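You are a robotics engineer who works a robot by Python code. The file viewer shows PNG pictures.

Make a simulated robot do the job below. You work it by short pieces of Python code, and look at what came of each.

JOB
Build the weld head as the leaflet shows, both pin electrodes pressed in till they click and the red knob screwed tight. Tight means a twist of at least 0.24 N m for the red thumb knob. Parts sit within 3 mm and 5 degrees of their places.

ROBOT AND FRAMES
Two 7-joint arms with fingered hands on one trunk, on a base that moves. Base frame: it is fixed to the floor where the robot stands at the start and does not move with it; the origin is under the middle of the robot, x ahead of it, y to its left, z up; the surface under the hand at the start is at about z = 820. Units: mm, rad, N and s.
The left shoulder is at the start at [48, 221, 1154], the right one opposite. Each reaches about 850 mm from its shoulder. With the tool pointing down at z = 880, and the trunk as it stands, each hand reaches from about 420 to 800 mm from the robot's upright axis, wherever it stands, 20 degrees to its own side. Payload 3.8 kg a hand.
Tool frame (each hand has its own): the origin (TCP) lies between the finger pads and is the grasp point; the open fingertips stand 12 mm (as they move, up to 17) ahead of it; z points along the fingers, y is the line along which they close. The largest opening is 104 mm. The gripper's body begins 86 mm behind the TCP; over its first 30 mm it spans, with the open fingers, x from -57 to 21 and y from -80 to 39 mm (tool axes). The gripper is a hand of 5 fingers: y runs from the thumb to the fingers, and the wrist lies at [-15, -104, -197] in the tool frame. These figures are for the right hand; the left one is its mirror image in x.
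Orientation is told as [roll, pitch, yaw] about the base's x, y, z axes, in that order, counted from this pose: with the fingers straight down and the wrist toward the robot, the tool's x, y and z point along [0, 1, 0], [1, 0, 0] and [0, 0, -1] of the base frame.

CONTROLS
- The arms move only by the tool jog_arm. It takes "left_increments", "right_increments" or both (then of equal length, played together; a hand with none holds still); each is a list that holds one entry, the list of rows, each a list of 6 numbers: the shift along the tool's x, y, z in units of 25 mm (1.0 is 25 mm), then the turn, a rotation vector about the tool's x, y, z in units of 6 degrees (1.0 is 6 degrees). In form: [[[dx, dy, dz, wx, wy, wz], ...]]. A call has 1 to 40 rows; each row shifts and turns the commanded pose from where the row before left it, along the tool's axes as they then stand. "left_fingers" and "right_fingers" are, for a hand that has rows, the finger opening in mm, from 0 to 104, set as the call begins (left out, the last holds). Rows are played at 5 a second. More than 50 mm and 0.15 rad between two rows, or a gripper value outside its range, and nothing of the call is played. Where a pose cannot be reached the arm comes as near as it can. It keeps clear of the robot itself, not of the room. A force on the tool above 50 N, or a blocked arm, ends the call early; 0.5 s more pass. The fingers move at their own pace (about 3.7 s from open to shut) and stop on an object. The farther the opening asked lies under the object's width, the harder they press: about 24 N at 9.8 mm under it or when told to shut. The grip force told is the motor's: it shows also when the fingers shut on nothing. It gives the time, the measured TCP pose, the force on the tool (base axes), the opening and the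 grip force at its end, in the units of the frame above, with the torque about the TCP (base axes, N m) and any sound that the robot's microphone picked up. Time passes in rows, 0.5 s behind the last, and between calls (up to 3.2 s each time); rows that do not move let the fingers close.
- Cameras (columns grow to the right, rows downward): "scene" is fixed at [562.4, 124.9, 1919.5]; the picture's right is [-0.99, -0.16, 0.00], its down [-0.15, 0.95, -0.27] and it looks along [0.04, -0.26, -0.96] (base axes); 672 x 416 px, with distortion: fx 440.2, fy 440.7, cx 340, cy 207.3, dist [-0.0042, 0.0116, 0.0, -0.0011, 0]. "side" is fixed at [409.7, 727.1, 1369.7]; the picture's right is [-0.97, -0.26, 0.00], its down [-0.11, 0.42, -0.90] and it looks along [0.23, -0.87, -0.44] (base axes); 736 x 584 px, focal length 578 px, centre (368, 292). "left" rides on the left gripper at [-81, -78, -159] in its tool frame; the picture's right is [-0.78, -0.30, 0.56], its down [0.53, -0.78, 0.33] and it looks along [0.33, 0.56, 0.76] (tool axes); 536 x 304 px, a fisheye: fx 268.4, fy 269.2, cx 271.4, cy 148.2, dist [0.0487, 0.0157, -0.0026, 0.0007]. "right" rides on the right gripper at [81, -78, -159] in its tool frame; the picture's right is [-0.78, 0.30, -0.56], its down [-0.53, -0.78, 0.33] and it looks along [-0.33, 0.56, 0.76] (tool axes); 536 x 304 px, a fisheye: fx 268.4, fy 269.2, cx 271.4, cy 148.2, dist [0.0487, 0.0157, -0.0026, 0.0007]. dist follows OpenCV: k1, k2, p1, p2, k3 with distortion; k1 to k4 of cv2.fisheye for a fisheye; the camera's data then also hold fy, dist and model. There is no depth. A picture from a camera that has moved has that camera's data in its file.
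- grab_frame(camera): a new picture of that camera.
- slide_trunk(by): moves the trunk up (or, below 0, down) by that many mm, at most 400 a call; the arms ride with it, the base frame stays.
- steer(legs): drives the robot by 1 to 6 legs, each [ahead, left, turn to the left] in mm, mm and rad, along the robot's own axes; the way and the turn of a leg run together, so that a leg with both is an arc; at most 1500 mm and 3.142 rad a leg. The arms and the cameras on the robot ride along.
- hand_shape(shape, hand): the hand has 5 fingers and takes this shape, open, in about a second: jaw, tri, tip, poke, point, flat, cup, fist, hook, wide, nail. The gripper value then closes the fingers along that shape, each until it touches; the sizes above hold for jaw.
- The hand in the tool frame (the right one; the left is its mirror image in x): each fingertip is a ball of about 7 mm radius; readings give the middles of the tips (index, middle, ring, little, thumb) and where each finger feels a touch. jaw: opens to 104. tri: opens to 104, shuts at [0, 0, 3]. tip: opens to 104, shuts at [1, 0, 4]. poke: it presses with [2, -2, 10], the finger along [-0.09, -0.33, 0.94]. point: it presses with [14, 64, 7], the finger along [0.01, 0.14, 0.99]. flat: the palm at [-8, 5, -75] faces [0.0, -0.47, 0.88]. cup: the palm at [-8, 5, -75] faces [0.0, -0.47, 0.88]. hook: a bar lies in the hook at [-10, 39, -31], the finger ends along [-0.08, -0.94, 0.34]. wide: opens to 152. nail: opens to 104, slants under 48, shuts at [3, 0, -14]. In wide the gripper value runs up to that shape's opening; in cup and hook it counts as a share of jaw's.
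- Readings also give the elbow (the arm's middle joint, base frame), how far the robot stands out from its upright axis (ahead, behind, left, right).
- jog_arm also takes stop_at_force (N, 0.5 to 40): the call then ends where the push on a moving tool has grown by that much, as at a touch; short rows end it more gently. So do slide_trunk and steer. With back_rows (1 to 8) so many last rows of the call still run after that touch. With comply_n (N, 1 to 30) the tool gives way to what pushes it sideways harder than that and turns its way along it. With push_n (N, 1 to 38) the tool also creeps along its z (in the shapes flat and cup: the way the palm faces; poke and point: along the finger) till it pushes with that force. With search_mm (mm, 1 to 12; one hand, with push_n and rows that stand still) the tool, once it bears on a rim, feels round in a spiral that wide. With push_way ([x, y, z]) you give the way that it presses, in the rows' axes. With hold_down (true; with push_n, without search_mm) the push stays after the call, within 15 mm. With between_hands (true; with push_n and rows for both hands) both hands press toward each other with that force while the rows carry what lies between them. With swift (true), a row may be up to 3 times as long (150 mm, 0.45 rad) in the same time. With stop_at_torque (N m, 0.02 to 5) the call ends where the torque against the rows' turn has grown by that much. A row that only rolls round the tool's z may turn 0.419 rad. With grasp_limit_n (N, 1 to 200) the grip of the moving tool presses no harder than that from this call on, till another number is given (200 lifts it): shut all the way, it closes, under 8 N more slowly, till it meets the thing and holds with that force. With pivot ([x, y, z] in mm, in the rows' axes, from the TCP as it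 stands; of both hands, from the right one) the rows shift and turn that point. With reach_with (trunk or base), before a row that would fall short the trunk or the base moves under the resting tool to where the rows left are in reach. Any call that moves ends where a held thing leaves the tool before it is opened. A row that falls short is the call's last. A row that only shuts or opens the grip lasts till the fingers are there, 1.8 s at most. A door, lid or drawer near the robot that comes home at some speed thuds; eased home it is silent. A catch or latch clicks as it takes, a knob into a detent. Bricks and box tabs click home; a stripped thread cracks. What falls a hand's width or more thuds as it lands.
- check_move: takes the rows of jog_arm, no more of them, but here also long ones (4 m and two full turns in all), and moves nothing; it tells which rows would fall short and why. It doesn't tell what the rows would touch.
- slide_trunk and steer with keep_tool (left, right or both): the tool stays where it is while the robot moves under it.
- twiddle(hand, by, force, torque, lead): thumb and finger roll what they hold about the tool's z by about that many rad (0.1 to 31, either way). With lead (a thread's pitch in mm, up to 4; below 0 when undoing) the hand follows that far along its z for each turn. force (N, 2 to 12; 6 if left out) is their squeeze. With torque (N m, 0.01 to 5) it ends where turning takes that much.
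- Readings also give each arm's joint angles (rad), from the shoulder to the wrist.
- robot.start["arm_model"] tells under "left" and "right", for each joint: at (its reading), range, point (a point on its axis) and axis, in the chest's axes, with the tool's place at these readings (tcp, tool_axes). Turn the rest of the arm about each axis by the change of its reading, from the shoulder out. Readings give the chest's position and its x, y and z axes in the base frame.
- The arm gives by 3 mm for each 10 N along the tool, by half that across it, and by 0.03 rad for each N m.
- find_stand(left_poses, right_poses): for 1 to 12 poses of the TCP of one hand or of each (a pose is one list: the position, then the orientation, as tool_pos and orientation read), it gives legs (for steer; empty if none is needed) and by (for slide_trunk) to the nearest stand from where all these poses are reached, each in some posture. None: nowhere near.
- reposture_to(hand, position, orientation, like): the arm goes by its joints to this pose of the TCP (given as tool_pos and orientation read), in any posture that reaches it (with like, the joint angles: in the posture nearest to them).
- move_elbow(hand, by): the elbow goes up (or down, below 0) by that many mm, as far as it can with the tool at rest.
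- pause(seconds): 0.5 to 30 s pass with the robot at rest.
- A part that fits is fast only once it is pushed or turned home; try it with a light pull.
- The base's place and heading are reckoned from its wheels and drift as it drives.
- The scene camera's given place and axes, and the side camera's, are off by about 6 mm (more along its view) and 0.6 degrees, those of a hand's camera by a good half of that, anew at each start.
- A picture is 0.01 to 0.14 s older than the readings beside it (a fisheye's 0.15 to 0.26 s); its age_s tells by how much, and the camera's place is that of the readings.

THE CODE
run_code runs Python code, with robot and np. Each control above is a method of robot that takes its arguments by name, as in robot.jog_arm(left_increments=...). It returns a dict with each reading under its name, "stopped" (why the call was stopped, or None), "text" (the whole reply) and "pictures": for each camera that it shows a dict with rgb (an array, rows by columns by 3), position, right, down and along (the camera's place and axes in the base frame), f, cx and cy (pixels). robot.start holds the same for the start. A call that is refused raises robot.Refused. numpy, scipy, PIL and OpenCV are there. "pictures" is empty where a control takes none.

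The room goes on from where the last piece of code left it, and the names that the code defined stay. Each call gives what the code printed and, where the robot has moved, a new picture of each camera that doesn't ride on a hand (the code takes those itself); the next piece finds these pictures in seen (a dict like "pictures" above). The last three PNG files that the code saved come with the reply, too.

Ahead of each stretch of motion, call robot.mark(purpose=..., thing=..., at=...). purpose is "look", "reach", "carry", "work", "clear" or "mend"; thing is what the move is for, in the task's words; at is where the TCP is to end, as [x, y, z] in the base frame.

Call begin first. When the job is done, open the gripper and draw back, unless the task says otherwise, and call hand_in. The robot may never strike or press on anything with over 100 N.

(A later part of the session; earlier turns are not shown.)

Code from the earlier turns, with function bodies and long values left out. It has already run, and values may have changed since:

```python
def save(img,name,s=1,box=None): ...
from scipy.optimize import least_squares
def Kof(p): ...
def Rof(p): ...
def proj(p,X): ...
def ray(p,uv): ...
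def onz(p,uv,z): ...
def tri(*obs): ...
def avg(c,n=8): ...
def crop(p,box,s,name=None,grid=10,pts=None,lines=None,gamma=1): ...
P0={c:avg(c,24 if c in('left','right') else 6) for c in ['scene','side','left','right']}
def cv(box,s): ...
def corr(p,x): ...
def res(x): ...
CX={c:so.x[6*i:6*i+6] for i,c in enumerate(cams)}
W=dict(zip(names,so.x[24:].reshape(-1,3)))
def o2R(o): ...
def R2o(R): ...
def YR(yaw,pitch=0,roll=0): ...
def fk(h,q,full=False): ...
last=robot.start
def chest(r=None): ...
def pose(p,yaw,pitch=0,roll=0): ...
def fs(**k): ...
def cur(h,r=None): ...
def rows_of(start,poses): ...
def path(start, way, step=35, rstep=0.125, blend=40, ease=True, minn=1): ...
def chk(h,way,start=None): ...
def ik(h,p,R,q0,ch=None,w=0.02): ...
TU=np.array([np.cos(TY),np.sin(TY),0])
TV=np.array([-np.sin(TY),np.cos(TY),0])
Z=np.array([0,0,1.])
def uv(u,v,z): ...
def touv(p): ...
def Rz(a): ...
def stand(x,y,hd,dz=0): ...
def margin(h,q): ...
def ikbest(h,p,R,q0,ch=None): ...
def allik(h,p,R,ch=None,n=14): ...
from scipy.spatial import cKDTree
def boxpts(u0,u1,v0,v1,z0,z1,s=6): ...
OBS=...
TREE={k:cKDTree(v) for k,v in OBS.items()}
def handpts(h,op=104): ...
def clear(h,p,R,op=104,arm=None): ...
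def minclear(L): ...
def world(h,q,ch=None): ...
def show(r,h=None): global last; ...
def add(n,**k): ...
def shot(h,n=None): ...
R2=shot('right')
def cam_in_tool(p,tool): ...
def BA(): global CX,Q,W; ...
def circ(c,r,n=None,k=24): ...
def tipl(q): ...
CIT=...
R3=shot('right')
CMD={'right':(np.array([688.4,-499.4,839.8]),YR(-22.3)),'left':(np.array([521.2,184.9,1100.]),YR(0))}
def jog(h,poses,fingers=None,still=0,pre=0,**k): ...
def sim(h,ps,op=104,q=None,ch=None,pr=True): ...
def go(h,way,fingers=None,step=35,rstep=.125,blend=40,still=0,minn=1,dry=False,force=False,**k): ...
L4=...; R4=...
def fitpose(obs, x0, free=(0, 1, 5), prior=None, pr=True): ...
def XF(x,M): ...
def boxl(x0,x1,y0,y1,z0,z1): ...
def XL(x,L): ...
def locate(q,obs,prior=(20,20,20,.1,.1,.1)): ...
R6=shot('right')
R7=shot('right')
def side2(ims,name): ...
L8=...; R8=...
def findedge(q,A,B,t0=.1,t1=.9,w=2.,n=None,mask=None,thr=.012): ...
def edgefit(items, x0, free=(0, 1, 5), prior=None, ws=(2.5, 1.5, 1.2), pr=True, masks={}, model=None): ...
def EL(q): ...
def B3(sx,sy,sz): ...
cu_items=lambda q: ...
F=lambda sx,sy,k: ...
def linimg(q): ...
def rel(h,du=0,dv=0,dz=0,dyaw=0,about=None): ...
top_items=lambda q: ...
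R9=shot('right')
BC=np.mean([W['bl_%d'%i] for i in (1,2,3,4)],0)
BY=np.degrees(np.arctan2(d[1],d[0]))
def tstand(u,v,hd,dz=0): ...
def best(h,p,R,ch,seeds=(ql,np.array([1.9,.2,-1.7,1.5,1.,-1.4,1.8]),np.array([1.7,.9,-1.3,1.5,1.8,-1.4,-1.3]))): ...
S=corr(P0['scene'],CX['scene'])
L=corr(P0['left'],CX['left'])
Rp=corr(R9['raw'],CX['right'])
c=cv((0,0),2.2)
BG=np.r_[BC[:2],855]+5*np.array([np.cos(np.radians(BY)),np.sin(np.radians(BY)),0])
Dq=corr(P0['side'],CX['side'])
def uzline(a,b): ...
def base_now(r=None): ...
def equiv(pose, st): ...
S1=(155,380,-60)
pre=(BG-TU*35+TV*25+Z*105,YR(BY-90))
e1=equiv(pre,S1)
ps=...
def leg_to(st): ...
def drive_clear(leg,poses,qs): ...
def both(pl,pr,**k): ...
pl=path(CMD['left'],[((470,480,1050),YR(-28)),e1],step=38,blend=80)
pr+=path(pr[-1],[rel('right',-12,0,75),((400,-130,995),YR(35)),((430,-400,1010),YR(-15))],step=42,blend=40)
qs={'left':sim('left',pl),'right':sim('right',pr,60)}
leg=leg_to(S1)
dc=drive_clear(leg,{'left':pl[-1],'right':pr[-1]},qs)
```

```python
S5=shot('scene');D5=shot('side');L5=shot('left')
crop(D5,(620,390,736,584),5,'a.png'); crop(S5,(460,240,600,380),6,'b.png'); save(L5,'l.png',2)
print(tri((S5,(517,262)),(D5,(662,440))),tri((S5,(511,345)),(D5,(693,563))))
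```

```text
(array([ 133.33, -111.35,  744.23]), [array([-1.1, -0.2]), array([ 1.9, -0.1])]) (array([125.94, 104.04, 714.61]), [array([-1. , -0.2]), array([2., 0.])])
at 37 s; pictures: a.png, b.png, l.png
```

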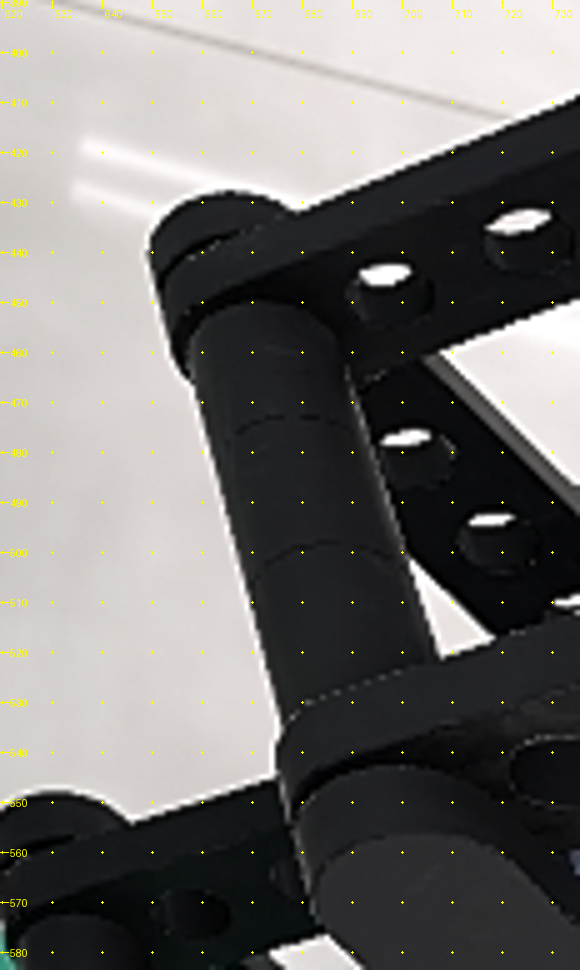

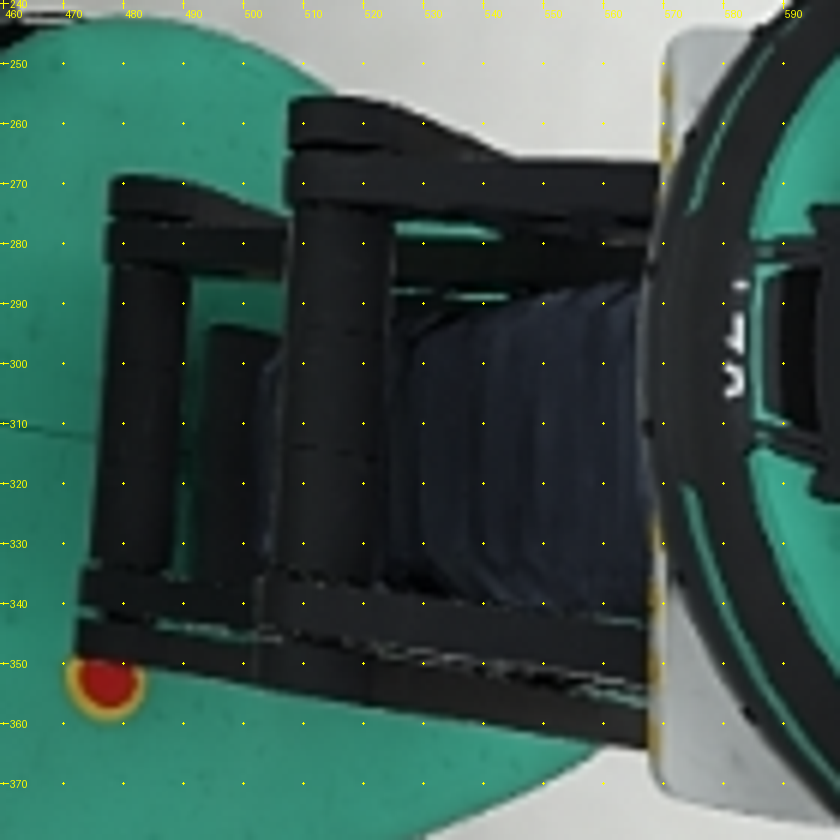

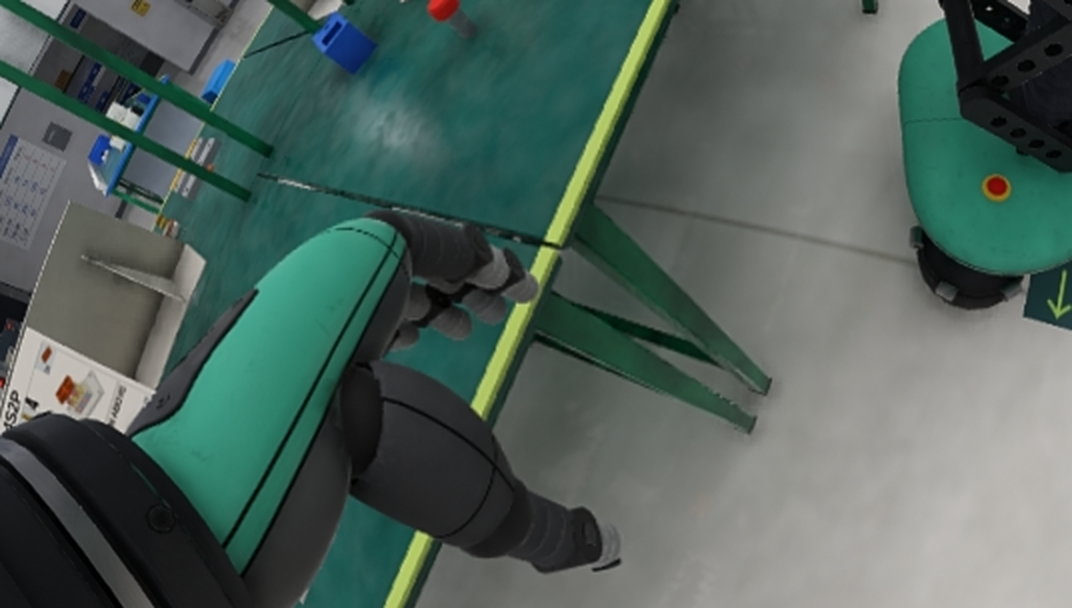

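```python
c=cv((0,0),2)
legs=touv(onz(L5,[c(771,378),c(767,394),c(755,417),c(750,434),c(878,10),c(864,12)],0)); print(legs)
print('wheel L5',onz(L5,[c(912,235),c(920,275),c(940,300),c(975,308),c(1005,303),c(1023,285)],100))
print('shell L5',onz(L5,[c(900,70),c(903,150),c(912,222),c(935,255),c(975,273),c(1020,274),c(1070,262)],250))
crop(S5,(420,230,600,416),5,'b.png')
print('shell S',onz(S5,[(437,310),(438,355),(452,380),(480,392),(515,388),(555,368)],250))
print('wheel S',onz(S5,[(431,355),(436,378),(447,391),(465,393)],100))
```

```text
[[ 384.73  528.55    0.  ]
 [ 380.58  562.73    0.  ]
 [ 386.71  615.93    0.  ]
 [ 383.1   652.28    0.  ]
 [ 374.29 -486.15    0.  ]
 [ 411.25 -476.31    0.  ]]
wheel L5 [[219.62 150.36 100.  ]
 [204.92 231.23 100.  ]
 [167.36 278.39 100.  ]
 [102.91 291.04 100.  ]
 [ 47.62 279.81 100.  ]
 [ 12.98 245.28 100.  ]]
shell L5 [[ 224.83 -124.61  250.  ]
 [ 233.26   57.25  250.  ]
 [ 223.61  197.27  250.  ]
 [ 187.02  255.29  250.  ]
 [ 123.43  284.26  250.  ]
 [  51.63  284.08  250.  ]
 [ -30.53  262.55  250.  ]]
shell S [[ 232.47   13.54  250.  ]
 [ 212.91  170.82  250.  ]
 [ 155.19  247.22  250.  ]
 [  53.81  271.23  250.  ]
 [ -67.49  238.45  250.  ]
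 [-204.96  148.85  250.  ]]
wheel S [[208.74 178.93 100.  ]
 [180.69 260.37 100.  ]
 [134.04 300.49 100.  ]
 [ 64.92 296.7  100.  ]]
at 37 s; pictures: b.png
```

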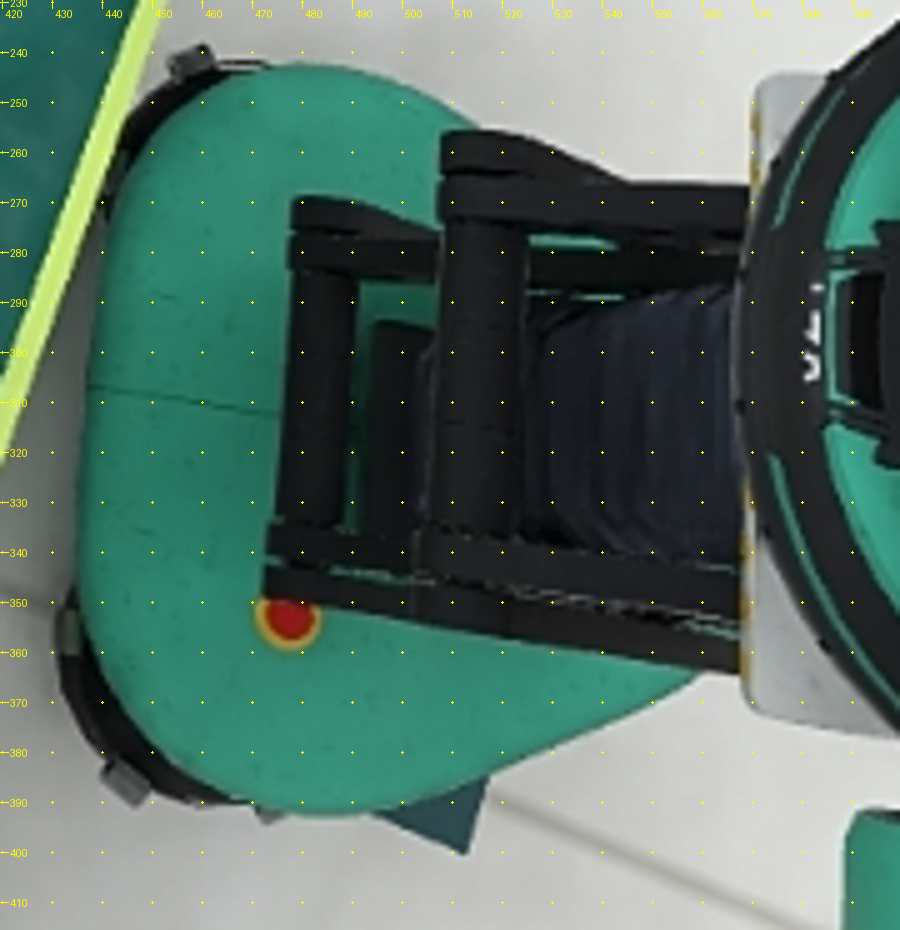

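```python
ang=np.radians(np.arange(0,360,3)); rad=np.interp(np.abs((np.degrees(ang)+60)%120-60),[0,14,28,41,50,60],[236,242,268,302,324,334])
OUT=np.c_[rad*np.cos(ang),rad*np.sin(ang),0*ang]
LEGS=cKDTree(np.r_[boxpts(378,1100,525,655,0,0,8),boxpts(372,1100,-600,-474,0,0,8)])
def base_clear(leg):
    b,h=base_now(); m=[];e=[]
    for t in np.linspace(0,1,40):
        th=leg[2]*t; d=np.array([leg[0],leg[1],0])*t
        if abs(th)>1e-6: d=Rz(th/2)@d*np.sin(th/2)/(th/2)
        b2=b+Rz(h)@d; m.append(LEGS.query(b2+OUT@Rz(h+th).T)[0].min())
        e.append(352-touv(b2+np.array([[158,125,0],[158,-125,0]])@Rz(h+th).T)[:,0].max())
    return round(min(m)),round(min(e))
def drive(st,dry=False,need=25,**k):
    leg=leg_to(st); dc=drive_clear(leg,CMD,{h:np.array(last[h+'_joint angles']) for h in CMD}); bc=base_clear(leg); print(leg,dc,bc)
    if dry or bc[0]<30 or bc[1]<0 or min(min(v.values()) for v in dc.values())<need: print('not driven'); return None
    b,h=base_now(); r=show(robot.steer(legs=[leg],**k)); b2,h2=base_now(); Q_=Rz(h2-h)
    for hh in CMD: CMD[hh]=(b2+Q_@(CMD[hh][0]-b),Q_@CMD[hh][1]); print(hh,'meas-cmd',cur(hh)[0]-CMD[hh][0])
    print('stand',touv(b2),np.degrees(h2)+13.2); return r
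S1=(158,310,-61)
robot.mark(purpose='reach',thing='blue slide',at=[float(x) for x in BG])
r=drive(S1)
L6=shot('left'); save(L6,'l.png',2)
```

```text
[19.53405362964983, 374.14188592488705, -1.2940343049797927] {'right': {'leaflet': 200, 'column': 397, 'cyl': 105, 'pins': 109, 'knob': 611, 'sign': 461, 'table': 173}, 'left': {'leaflet': 45, 'column': 181, 'cyl': 456, 'pins': 507, 'knob': 131, 'sign': 49, 'table': 123}} (60, 8)
t 40.4 stopped: None
  left [913.2  54.6 961. ] [  -0.06   -0.11 -129.77] F [-0.7, 0.0, 0.1] T [0.03, -0.02, 0.02] w 89.7 gf 0.0 q [ 0.11  1.22  0.59  1.15  1.67 -1.83 -1.36]
  right [ -58.3 -253.8 1009. ] [ -0.06   0.34 -91.21] F [-1.1, -0.1, 0.0] T [0.01, 0.0, -0.02] w 76.6 gf 0.1 q [ 1.31  1.77 -1.04  2.22  1.27 -1.18  0.81]
   cut short : leg 1
right meas-cmd [-9.65  0.36 -1.  ]
left meas-cmd [-7.65 -1.96  1.  ]
stand [169.56 306.21   0.  ] -62.946090972886395
at 40 s; pictures: scene, side, l.png
```

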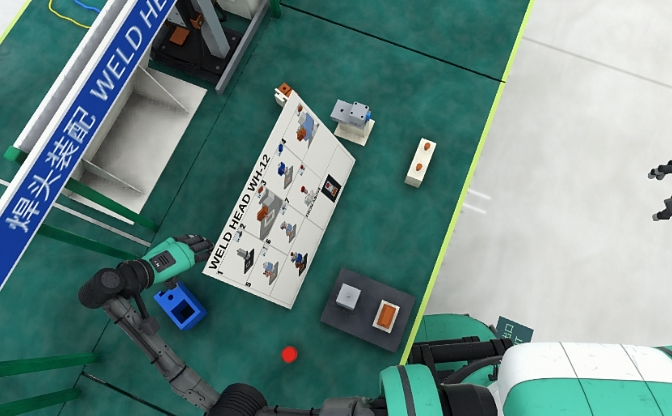

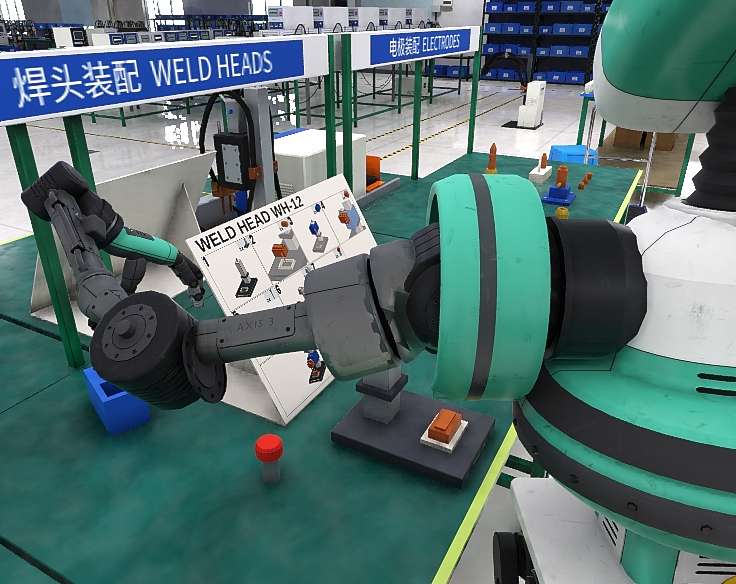

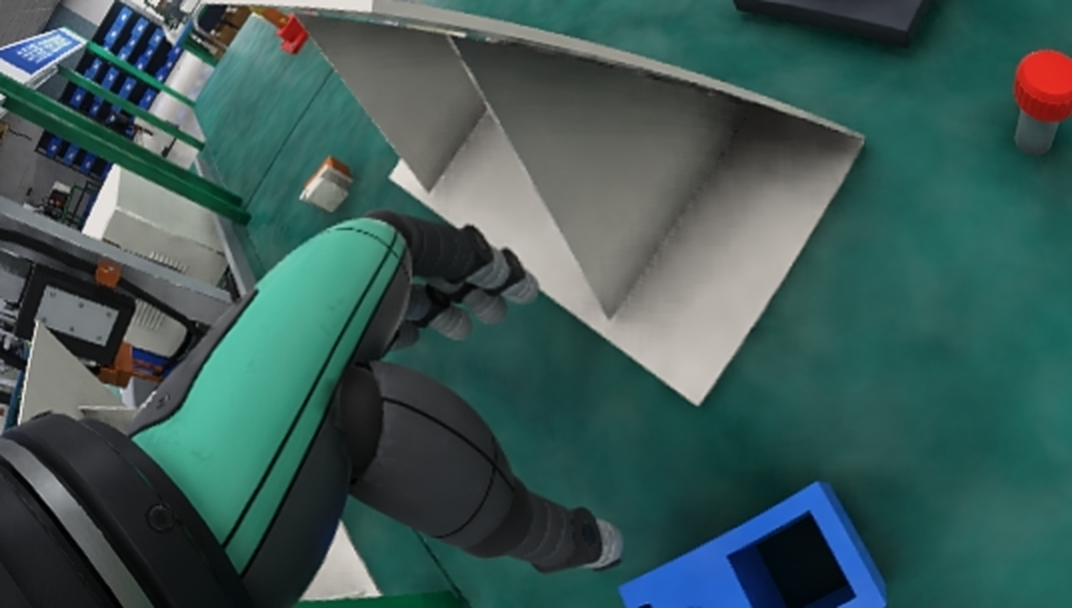

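```python
print(last['text'])
print(robot.start['chest position'],robot.start['robot x, y, heading'])
crop(L6,(290,0,536,304),4,'a.png',pts=[W[n] for n in W if n[:2] in('bl','pl','kn','lf')])
```

```text
time_s: 40.4
left_tool_pos: [913.2, 54.6, 961.0]
left_orientation: [-0.001, -0.002, -2.265]
left_wrist_force: [-0.7, 0.0, 0.1]
left_wrist_torque: [0.03, -0.02, 0.02]
left_grip_width: 89.7
left_gripper_force: 0.0
left_shape: jaw
left_fingertips: [[-6.2, 53.0, 4.6], [11.7, 51.8, 3.5], [27.1, 53.1, 0.0], [42.8, 52.2, -16.4], [-0.2, -53.7, 3.2]]
left_joint angles: [0.106, 1.223, 0.593, 1.152, 1.67, -1.826, -1.361]
left_elbow: [737.6, 310.5, 1069.9]
right_tool_pos: [-58.3, -253.8, 1009.0]
right_orientation: [-0.001, 0.006, -1.592]
right_wrist_force: [-1.1, -0.1, 0.0]
right_wrist_torque: [0.01, 0.0, -0.02]
right_grip_width: 76.6
right_gripper_force: 0.1
right_shape: tri
right_fingertips: [[9.1, 46.1, 3.9], [-8.9, 45.9, 4.3], [-24.2, -6.6, -54.8], [-35.2, -9.0, -61.2], [-0.1, -47.3, 2.5]]
right_joint angles: [1.312, 1.768, -1.037, 2.218, 1.271, -1.18, 0.812]
right_elbow: [-261.1, 114.8, 1178.6]
trunk travel left (down, up): [-231.0, 226.0]
robot x, y, heading: [235.0, 259.4, -1.329]
stands out: [502.0, 319.0, 767.0, 581.0]
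chest position: [231.3, 251.9, 1159.2]
chest axes: [[0.2355, -0.9626, -0.134], [0.9714, 0.2375, 0.0007], [0.0312, -0.1304, 0.991]]
cut short: leg 1
[9.1, -1.4, 1158.1] [-0.3, -1.2, -0.001]
at 40 s; pictures: a.png
```

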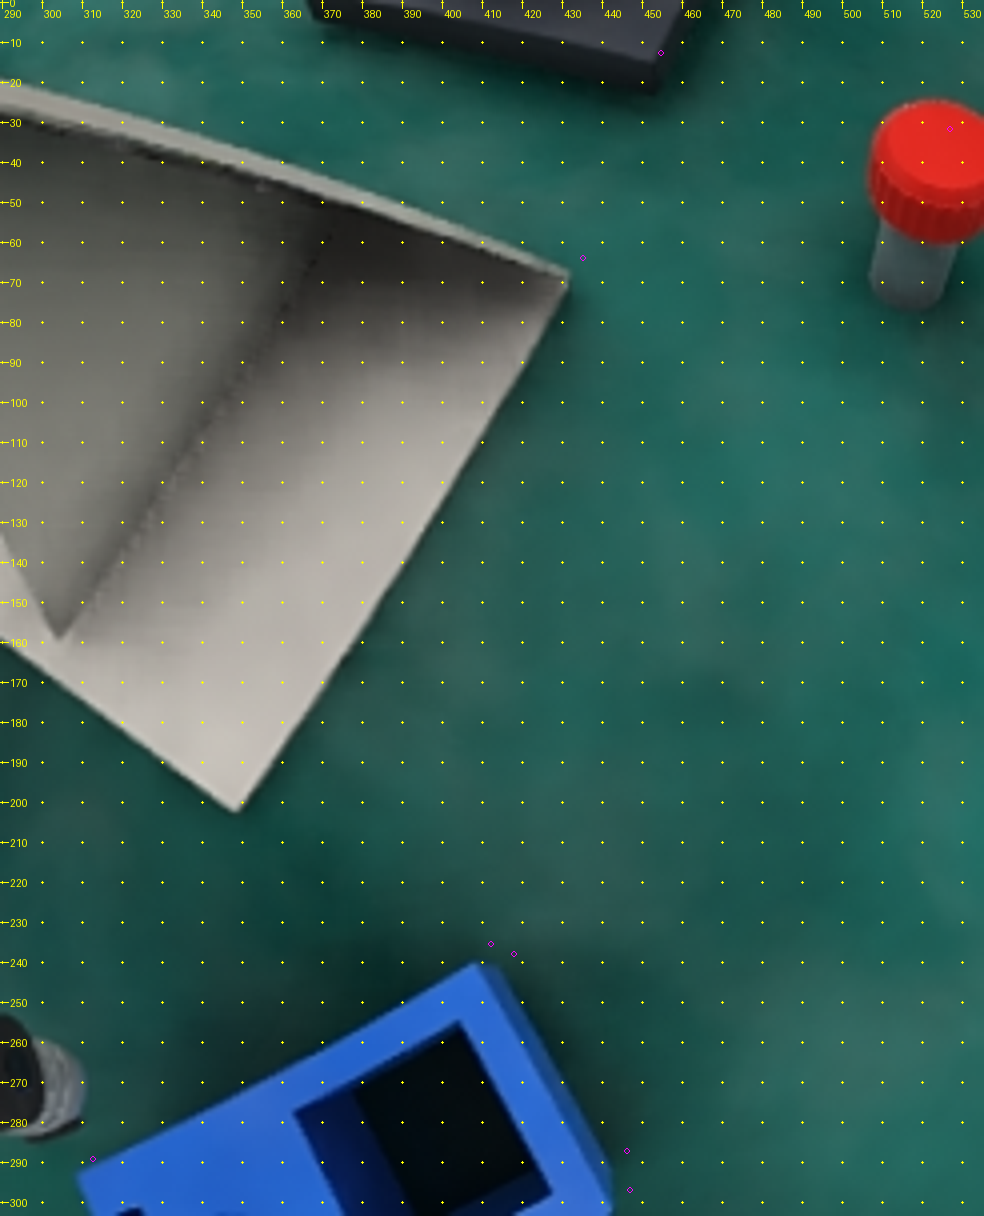

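```python
S6=shot('scene');D6=shot('side')
crop(S6,(390,310,480,400),10,'a.png',gamma=.6); crop(D6,(440,460,580,584),7,'b.png',gamma=.7)
print(touv(onz(S6,[(409,345),(409,352)],735)), touv(onz(D6,[(493,545),(493,570)],735)))
```

```text
[[347.18 231.3  735.  ]
 [341.31 247.48 735.  ]] [[339.85 246.86 735.  ]
 [328.34 284.02 735.  ]]
at 40 s; pictures: a.png, b.png
```

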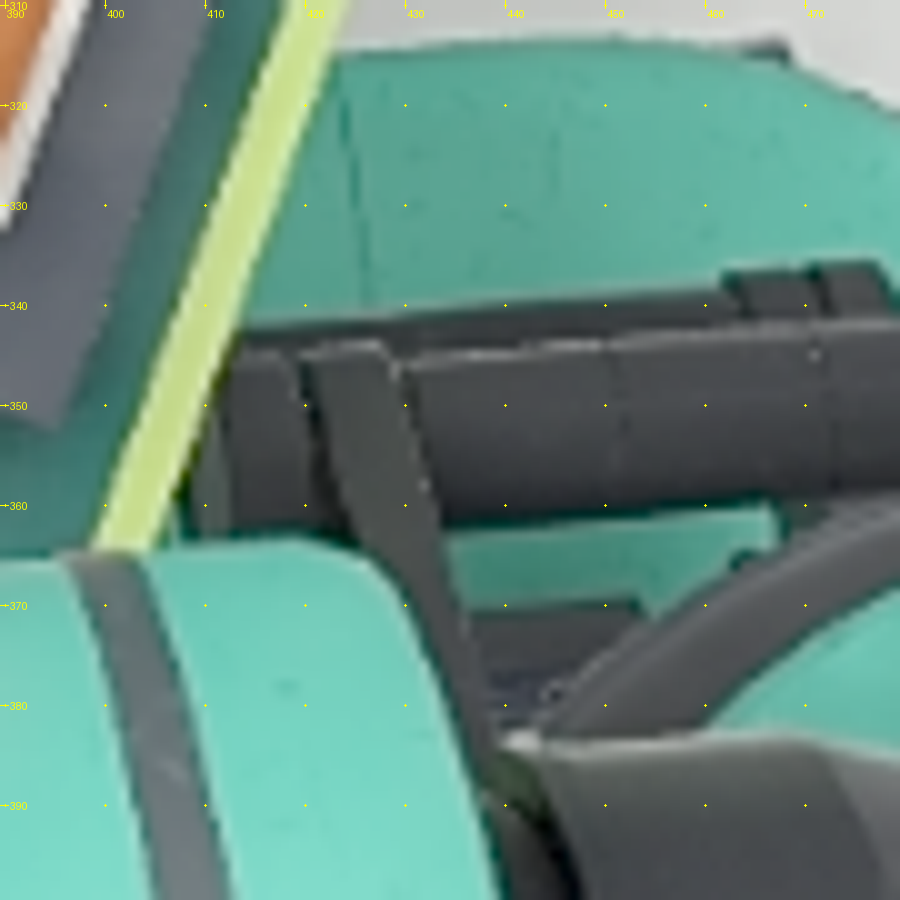

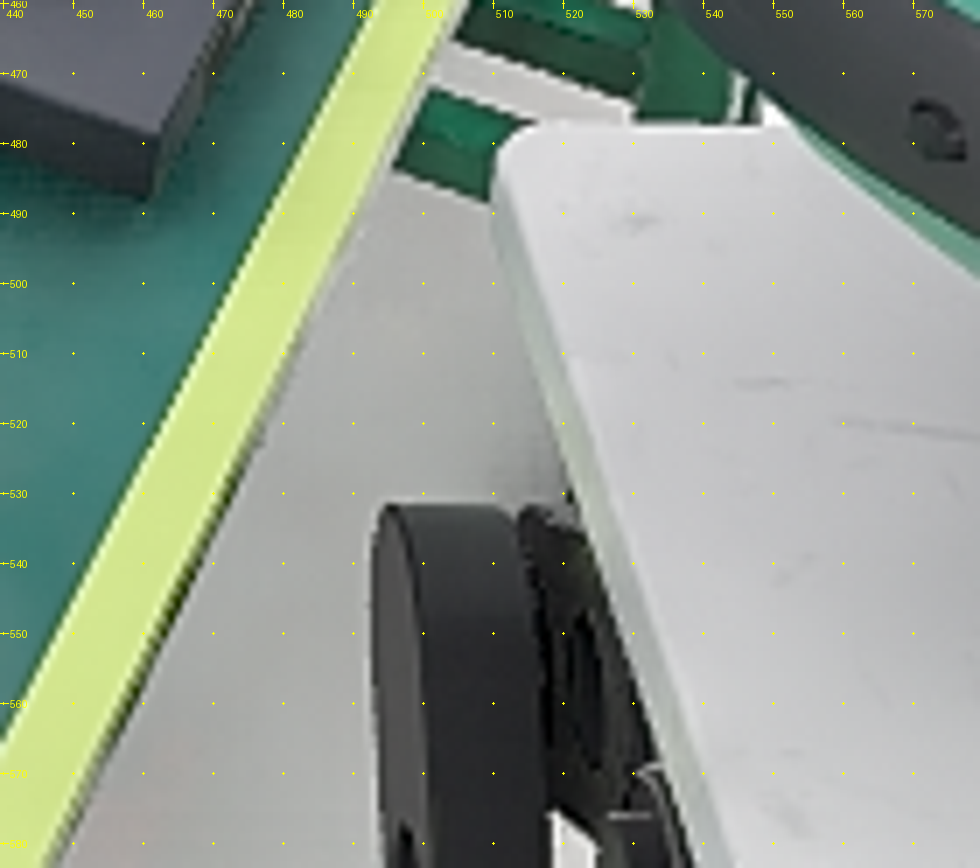

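```python
CMD['left']=cur('left');CMD['right']=cur('right')
go('left',[(BG+Z*85,YR(BY-90)),(BG+Z*58,YR(BY-90))],step=25,blend=20,still=2)
print(last['robot x, y, heading'],last['chest position'])
L7=shot('left'); save(L7,'l.png',2)
crop(L7,(220,110,400,280),7,'a.png',pts=[W[n] for n in W if n[:2] in('bl','pl','kn','lf')],gamma=.7,lines=tipl(L7))
```

```text
t 42.2 stopped: None
  left [961.4 136.1 912.3] [  -0.11    0.   -126.8 ] F [0.4, 0.3, 0.7] T [0.0, 0.0, -0.01] w 89.7 gf 0.0 q [ 0.01  1.19  0.76  0.91  1.54 -1.87 -1.62]
   left_mean force : [-0.11, 0.13, -0.54]
   right_mean force : [-0.32, -0.37, 0.09]
   left joints allow a turn about the tool's z of : [0.175, -4.712]
   meas-cmd [-0.01  1.19 -0.7 ] [ 0.07  0.09 -0.09]
[234.9, 259.3, -1.327] [233.4, 251.3, 1157.4]
at 42 s; pictures: scene, side, l.png, a.png
```

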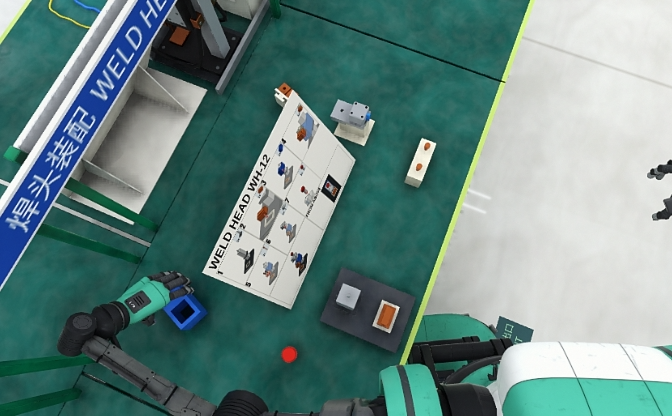

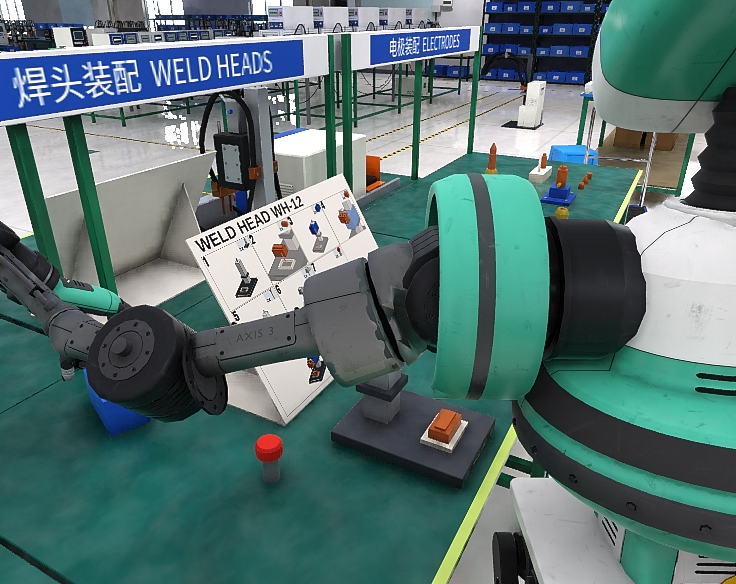

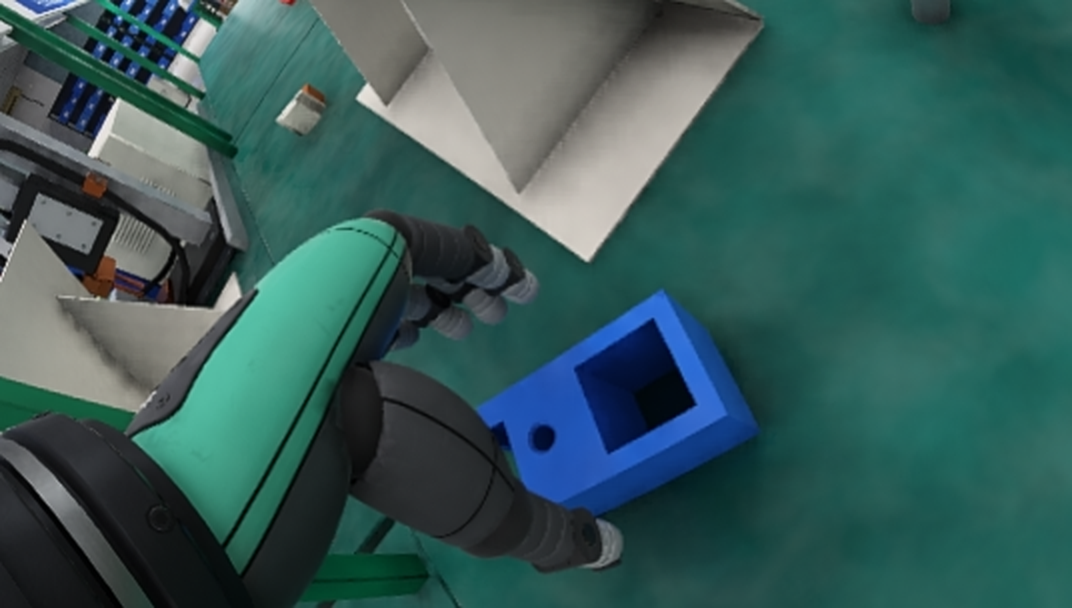

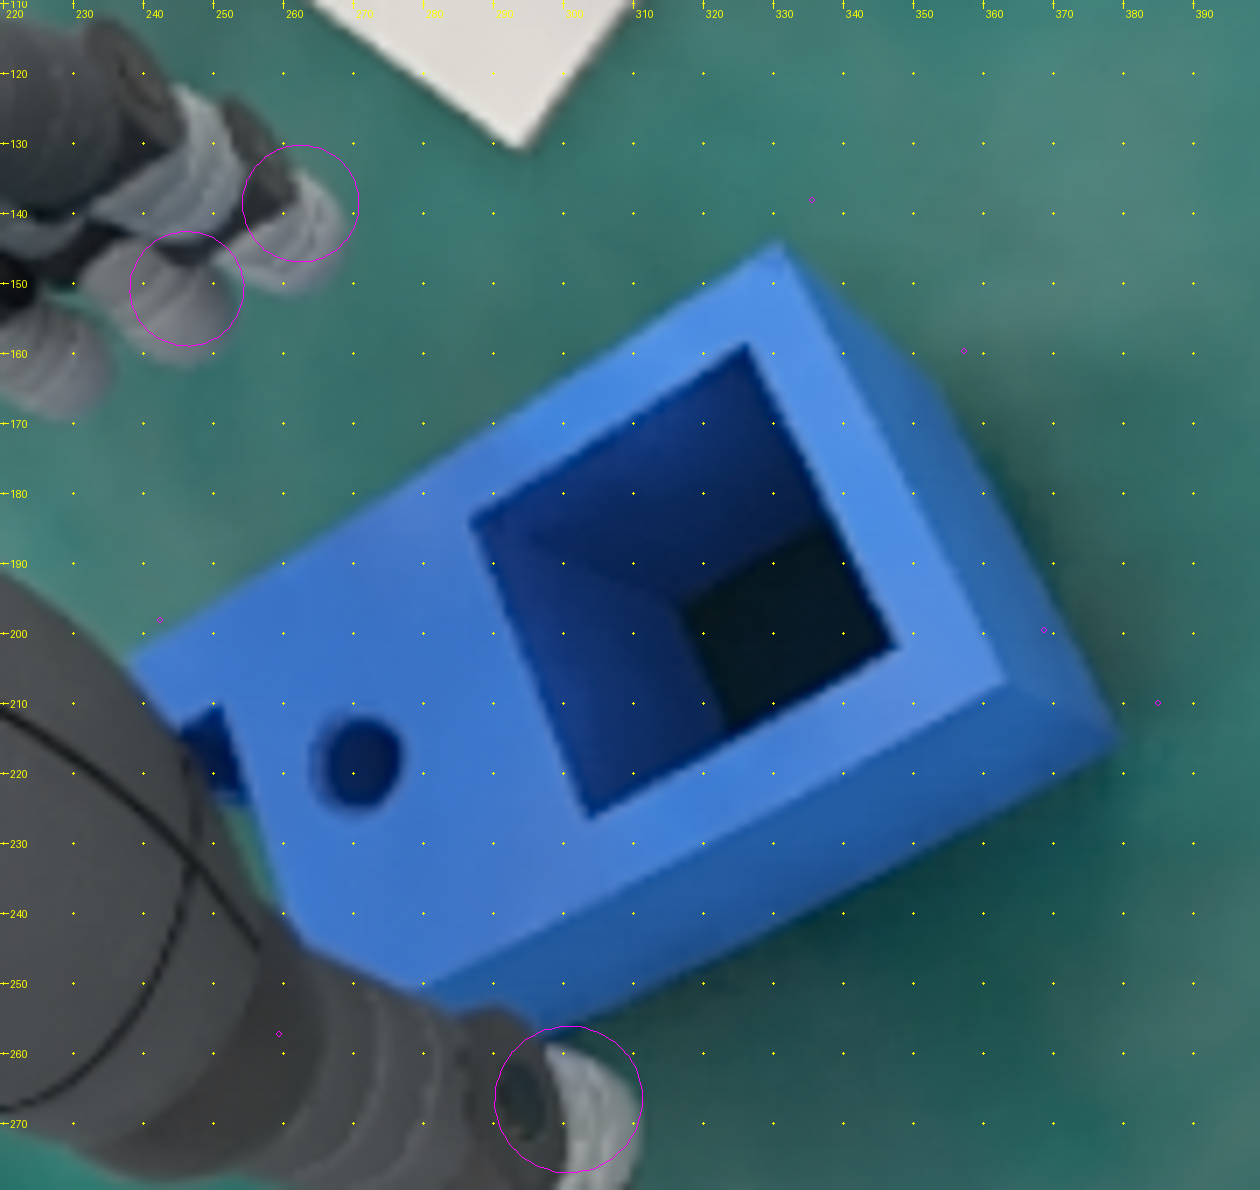

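```python
CIT['left']+= [cam_in_tool(q['raw'],q['tool']) for q in (L4,L5,L7,L8)]
CIT['right']+=[cam_in_tool(q['raw'],q['tool']) for q in (R3,R6,R7,R8,R9)]
NOM={h:(np.mean([a for a,b in CIT[h]],0),np.mean([b for a,b in CIT[h]],0)) for h in CIT}
for h in CIT: print(h,np.array([a for a,b in CIT[h]]).round(1).tolist(),NOM[h][0])
HX={h:CX[h].copy() for h in CIT}
def handcam(h,q,e=None):
    raw=q.get('raw',q); p,R=raw['tool']; o=dict(raw); o['position']=p+R@NOM[h][0]; o['right'],o['down'],o['along']=NOM[h][1]@R.T
    o=corr(o,HX[h] if e is None else e); o['raw']=raw; return o
def shot(h,n=None):
    p=avg(h,n or {'right':24,'left':10}.get(h,4))
    if h in('left','right'):
        p['tool']=cur(h); p['tips']=np.array(last[h+'_fingertips']); return handcam(h,p)
    q=corr(p,CX[h]); q['raw']=p; return q
def tipcal(h,obs):
    e0=HX[h].copy()
    def f(d):
        e=e0.copy(); e[:3]+=d
        return np.concatenate([(proj(handcam(h,q,e),q['tool'][0]+q['tool'][1]@np.array(t))[0]-u)/.8 for q,t,u in obs]+[d/[3,3,2]])
    s=least_squares(f,np.zeros(3)); print(h,s.x,(s.fun*.8).round(1)); HX[h][:3]+=s.x
c=cv((220,110),7)
tipcal('left',[(L7,(-6.2,52,4),c(289,236)),(L7,(11.4,52,3.8),c(183,310)),(L7,(27.5,53,0),c(60,364)),(L7,(0,-53.3,2.5),c(568,1118))])
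c=cv((190,120),7); c2=cv((180,120),8)
tipcal('right',[(R4,(8.9,25.7,4.2),c(543,293)),(R4,(-8.6,26,4.2),c(667,378)),(R4,(0,-26,3.2),c(482,696)),(R2,(8.7,44,4),c2(761,173)),(R2,(-9,44.3,3.8),c2(896,266)),(R2,(0,-45.3,2.6),c2(533,1048))])
L7=handcam('left',L7)
# e = hole half, half width, back, height
def BO(sx,sy,t): return lambda e:({-1:-e[2],1:74}[sx],sy*e[1],t*e[3])
def BH(sx,sy,t): return lambda e:(sx*e[0],sy*e[0],t*e[3])
def blue_items(q): return [(q,BO(-1,-1,1),BO(1,-1,1),.04,.9),(q,BO(-1,1,1),BO(1,1,1),.04,.7),(q,BO(-1,-1,1),BO(-1,1,1)),(q,BO(-1,-1,0),BO(-1,1,0)),(q,BO(-1,1,0),BO(1,1,0),.04,.75),(q,BO(-1,-1,0),BO(-1,-1,1)),
  (q,BH(-1,-1,1),BH(1,-1,1)),(q,BH(-1,1,1),BH(1,1,1)),(q,BH(-1,-1,1),BH(-1,1,1)),(q,BH(1,-1,1),BH(1,1,1)),(q,BH(1,-1,0),BH(-1,-1,0),.05,.5),(q,BH(1,-1,0),BH(1,1,0),.05,.45)]
c=cv((220,110),7)
x0=fitpose([(L7,(-29,-29,59.4),c(779,238)),(L7,(-29,29,59.4),c(1006,681)),(L7,(-29,29,0),c(1122,738)),(L7,(20,20,59.4),c(587,822)),(L7,(20,-20,59.4),c(468,520))],[940,150,822,0,0,-36.7],free=(0,1,2,5))
xB=edgefit(blue_items(L7),np.r_[x0,20,29,29,59.4],free=range(10),prior=[9,9,5,2,2,3,1,.05,1,1])
crop(L7,(220,110,400,280),7,'a.png',gamma=.7,lines=tipl(L7)+EL(L7))
print('round hole',(onz(L7,c(357,763),xB[2]+xB[9])-xB[:3])@Rz(np.radians(xB[5])),'slot',(onz(L7,[c(221,702),c(295,925)],xB[2]+xB[9])-xB[:3])@Rz(np.radians(xB[5])))
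```

```text
right [[82.0, -80.0, -158.8], [81.6, -78.8, -159.1], [81.7, -79.1, -158.3], [80.0, -78.7, -159.2], [81.0, -76.4, -159.7], [80.4, -77.0, -160.1], [81.7, -79.8, -159.5], [81.8, -78.7, -158.7]] [  81.26  -78.57 -159.19]
left [[-81.2, -76.6, -157.9], [-81.3, -78.2, -159.1], [-79.7, -79.6, -158.5], [-81.7, -79.7, -158.5], [-78.2, -78.7, -158.1]] [ -80.4   -78.57 -158.44]
left [ 2.14 -2.57 -0.5 ] [ 1.  -0.8  0.4 -0.2  1.3 -0.4 -1.9  1.1  0.6 -0.7 -0.2]
right [-0.39  0.41 -4.86] [ 0.6 -1.9 -0.2 -3.1 -1.9  5.1  0.   0.7 -0.6  0.   1.9 -1.2 -0.1  0.1 -1.9]
fit [942.89 149.46 824.05   0.     0.   -36.42] sd [0.13 0.33 0.67 0.21] res [-0.3  0.3  0.1 -0.2  0.3  0.5 -0.1 -0.4  0.  -0.1]
efit [942.88 149.08 823.    -0.08  -0.09 -36.53  20.2   29.    29.01  59.6 ] uv [883.92 360.45] sd [0.12 0.39 1.03 0.2  0.16 0.15 0.09 0.05 0.15 0.66] 
   res [(63, -0.01), (53, 0.0), (37, 0.0), (30, 0.11), (47, 0.0), (13, -0.01), (25, 0.0), (27, -0.01), (26, 0.0), (24, 0.01), (11, 0.0), (10, 0.0)]
round hole [45.64  0.32 59.6 ] slot [[ 61.88 -16.29  59.6 ]
 [ 61.19  15.04  59.6 ]]
at 42 s; pictures: a.png
```

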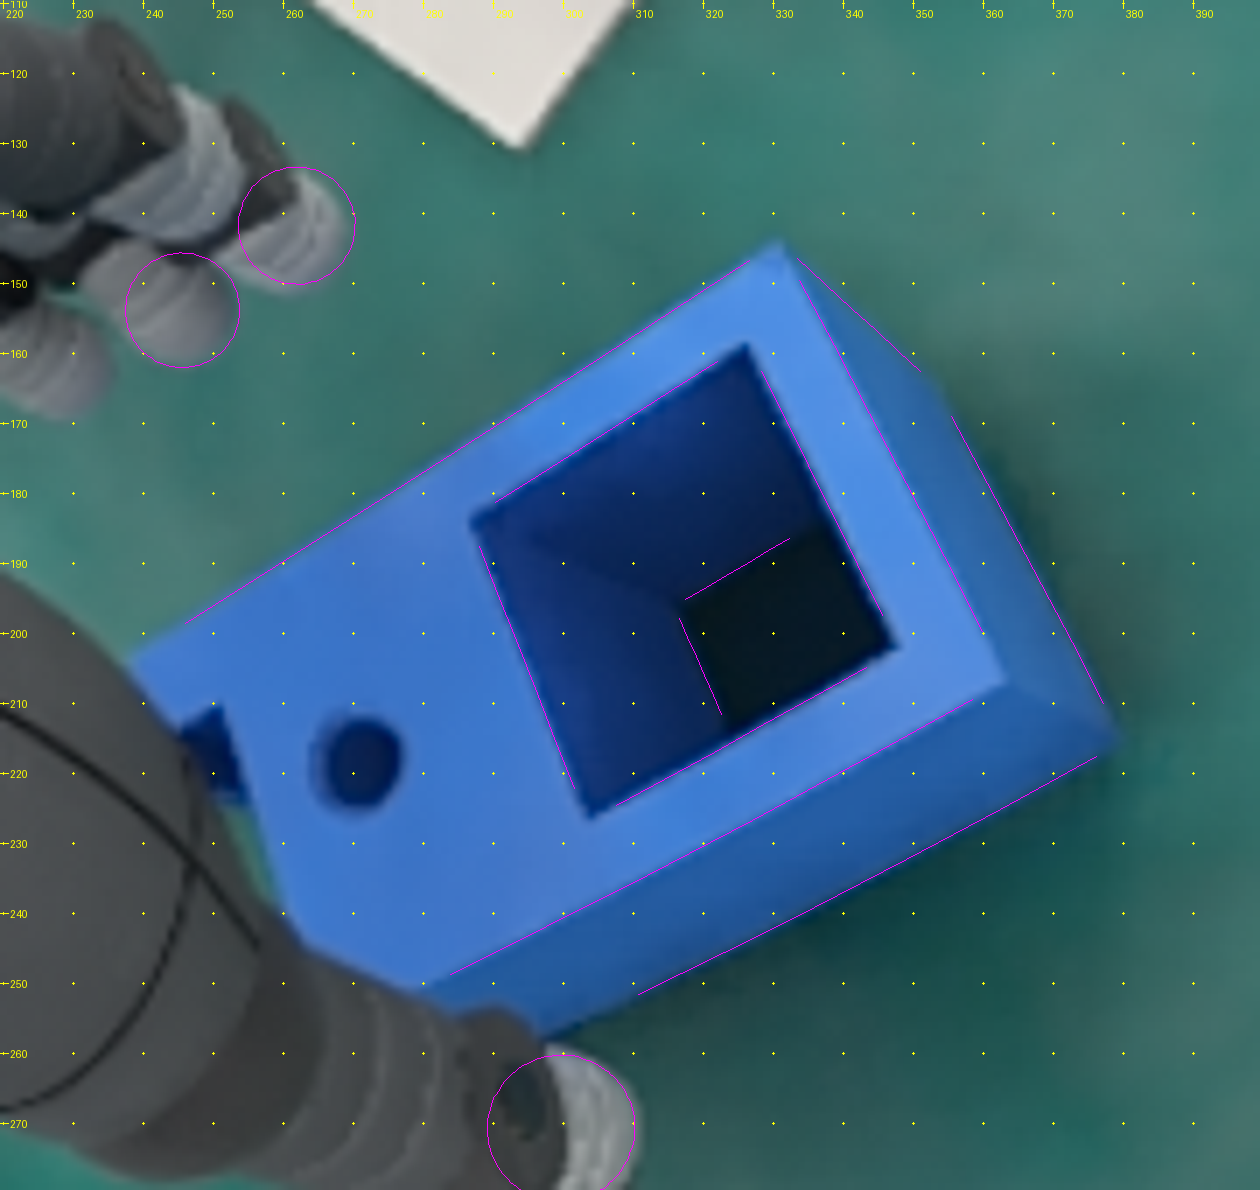

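```python
HX['right']=CX['right'].copy(); c2=cv((180,120),8)
tipcal('right',[(R2,(8.7,44,4),c2(761,173)),(R2,(-9,44.3,3.8),c2(896,266))])
BY=xB[5]; BX=np.array([np.cos(np.radians(BY)),np.sin(np.radians(BY)),0])
BG=np.r_[xB[:2],869]+29.5*BX
off=CMD['left'][0]-cur('left')[0]
go('left',[(BG+off+Z*28,YR(BY-90)),(BG+off,YR(BY-90))],fingers=78,step=14,blend=8)
if last['stopped'] is None:
    jog('left',[],fingers=0,still=6,grasp_limit_n=200)
print(last['left_fingertips'])
L8=shot('left')
xB1=edgefit(blue_items(L8),xB,free=range(6),prior=[9,9,5,4,4,6,1,1,1,1],ws=(5,3,1.5,1.2))
crop(L8,(180,100,380,290),6,'a.png',gamma=.7,lines=EL(L8))
```

```text
right [-0.37  0.66  0.13] [ 0.1  0.2 -0.1 -0.2 -0.1  0.2  0.1]
t 43.7 stopped: None
  left [965.7 129.1 870.4] [  -0.06    0.17 -126.28] F [0.0, 0.9, 0.5] T [0.02, -0.02, 0.01] w 78.8 gf 0.1 q [ 0.08  1.17  0.62  0.82  1.54 -1.79 -1.7 ]
   left joints allow a turn about the tool's z of : [0.175, -3.665]
   meas-cmd [-0.9  -1.23  0.7 ] [ 0.17 -0.06  0.25]
t 46.6 stopped: None
  left [965.7 129.3 870.4] [  -0.17    0.23 -126.39] F [0.8, -0.2, 0.7] T [0.05, -0.02, -0.15] w 48.0 gf 24.1 q [ 0.08  1.17  0.62  0.82  1.54 -1.79 -1.7 ]
   left_mean force : [0.14, -0.1, 0.04]
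   left_touch : [[-6.3, 28.7, 3.6], [11.5, 28.7, 4.6], [28.0, 28.0, 0.2], None, [0.0, -28.7, 3.1]]
   right_mean force : [0.04, 0.05, 0.02]
   left joints allow a turn about the tool's z of : [0.175, -3.665]
   meas-cmd [-0.9  -1.03  0.7 ] [0.29 0.   0.13]
[[-4.6, 33.0, 4.2], [11.3, 34.1, 3.4], [27.9, 34.7, 0.0], [41.8, 40.8, -12.6], [0.3, -33.1, 2.8]]
efit [942.23 148.21 823.73   0.05  -0.08 -35.55  20.2   29.    29.01  59.6 ] uv [883.49 359.45] sd [0.09 0.14 0.23 0.1  0.1  0.13] 
   res [(74, 0.0), (51, -0.0), (44, 0.0), (35, 0.01), (54, -0.01), (17, -0.0), (30, -0.0), (33, 0.01), (30, 0.01), (29, 0.0), (13, 0.01), (10, -0.04)]
at 47 s; pictures: scene, side, a.png
```

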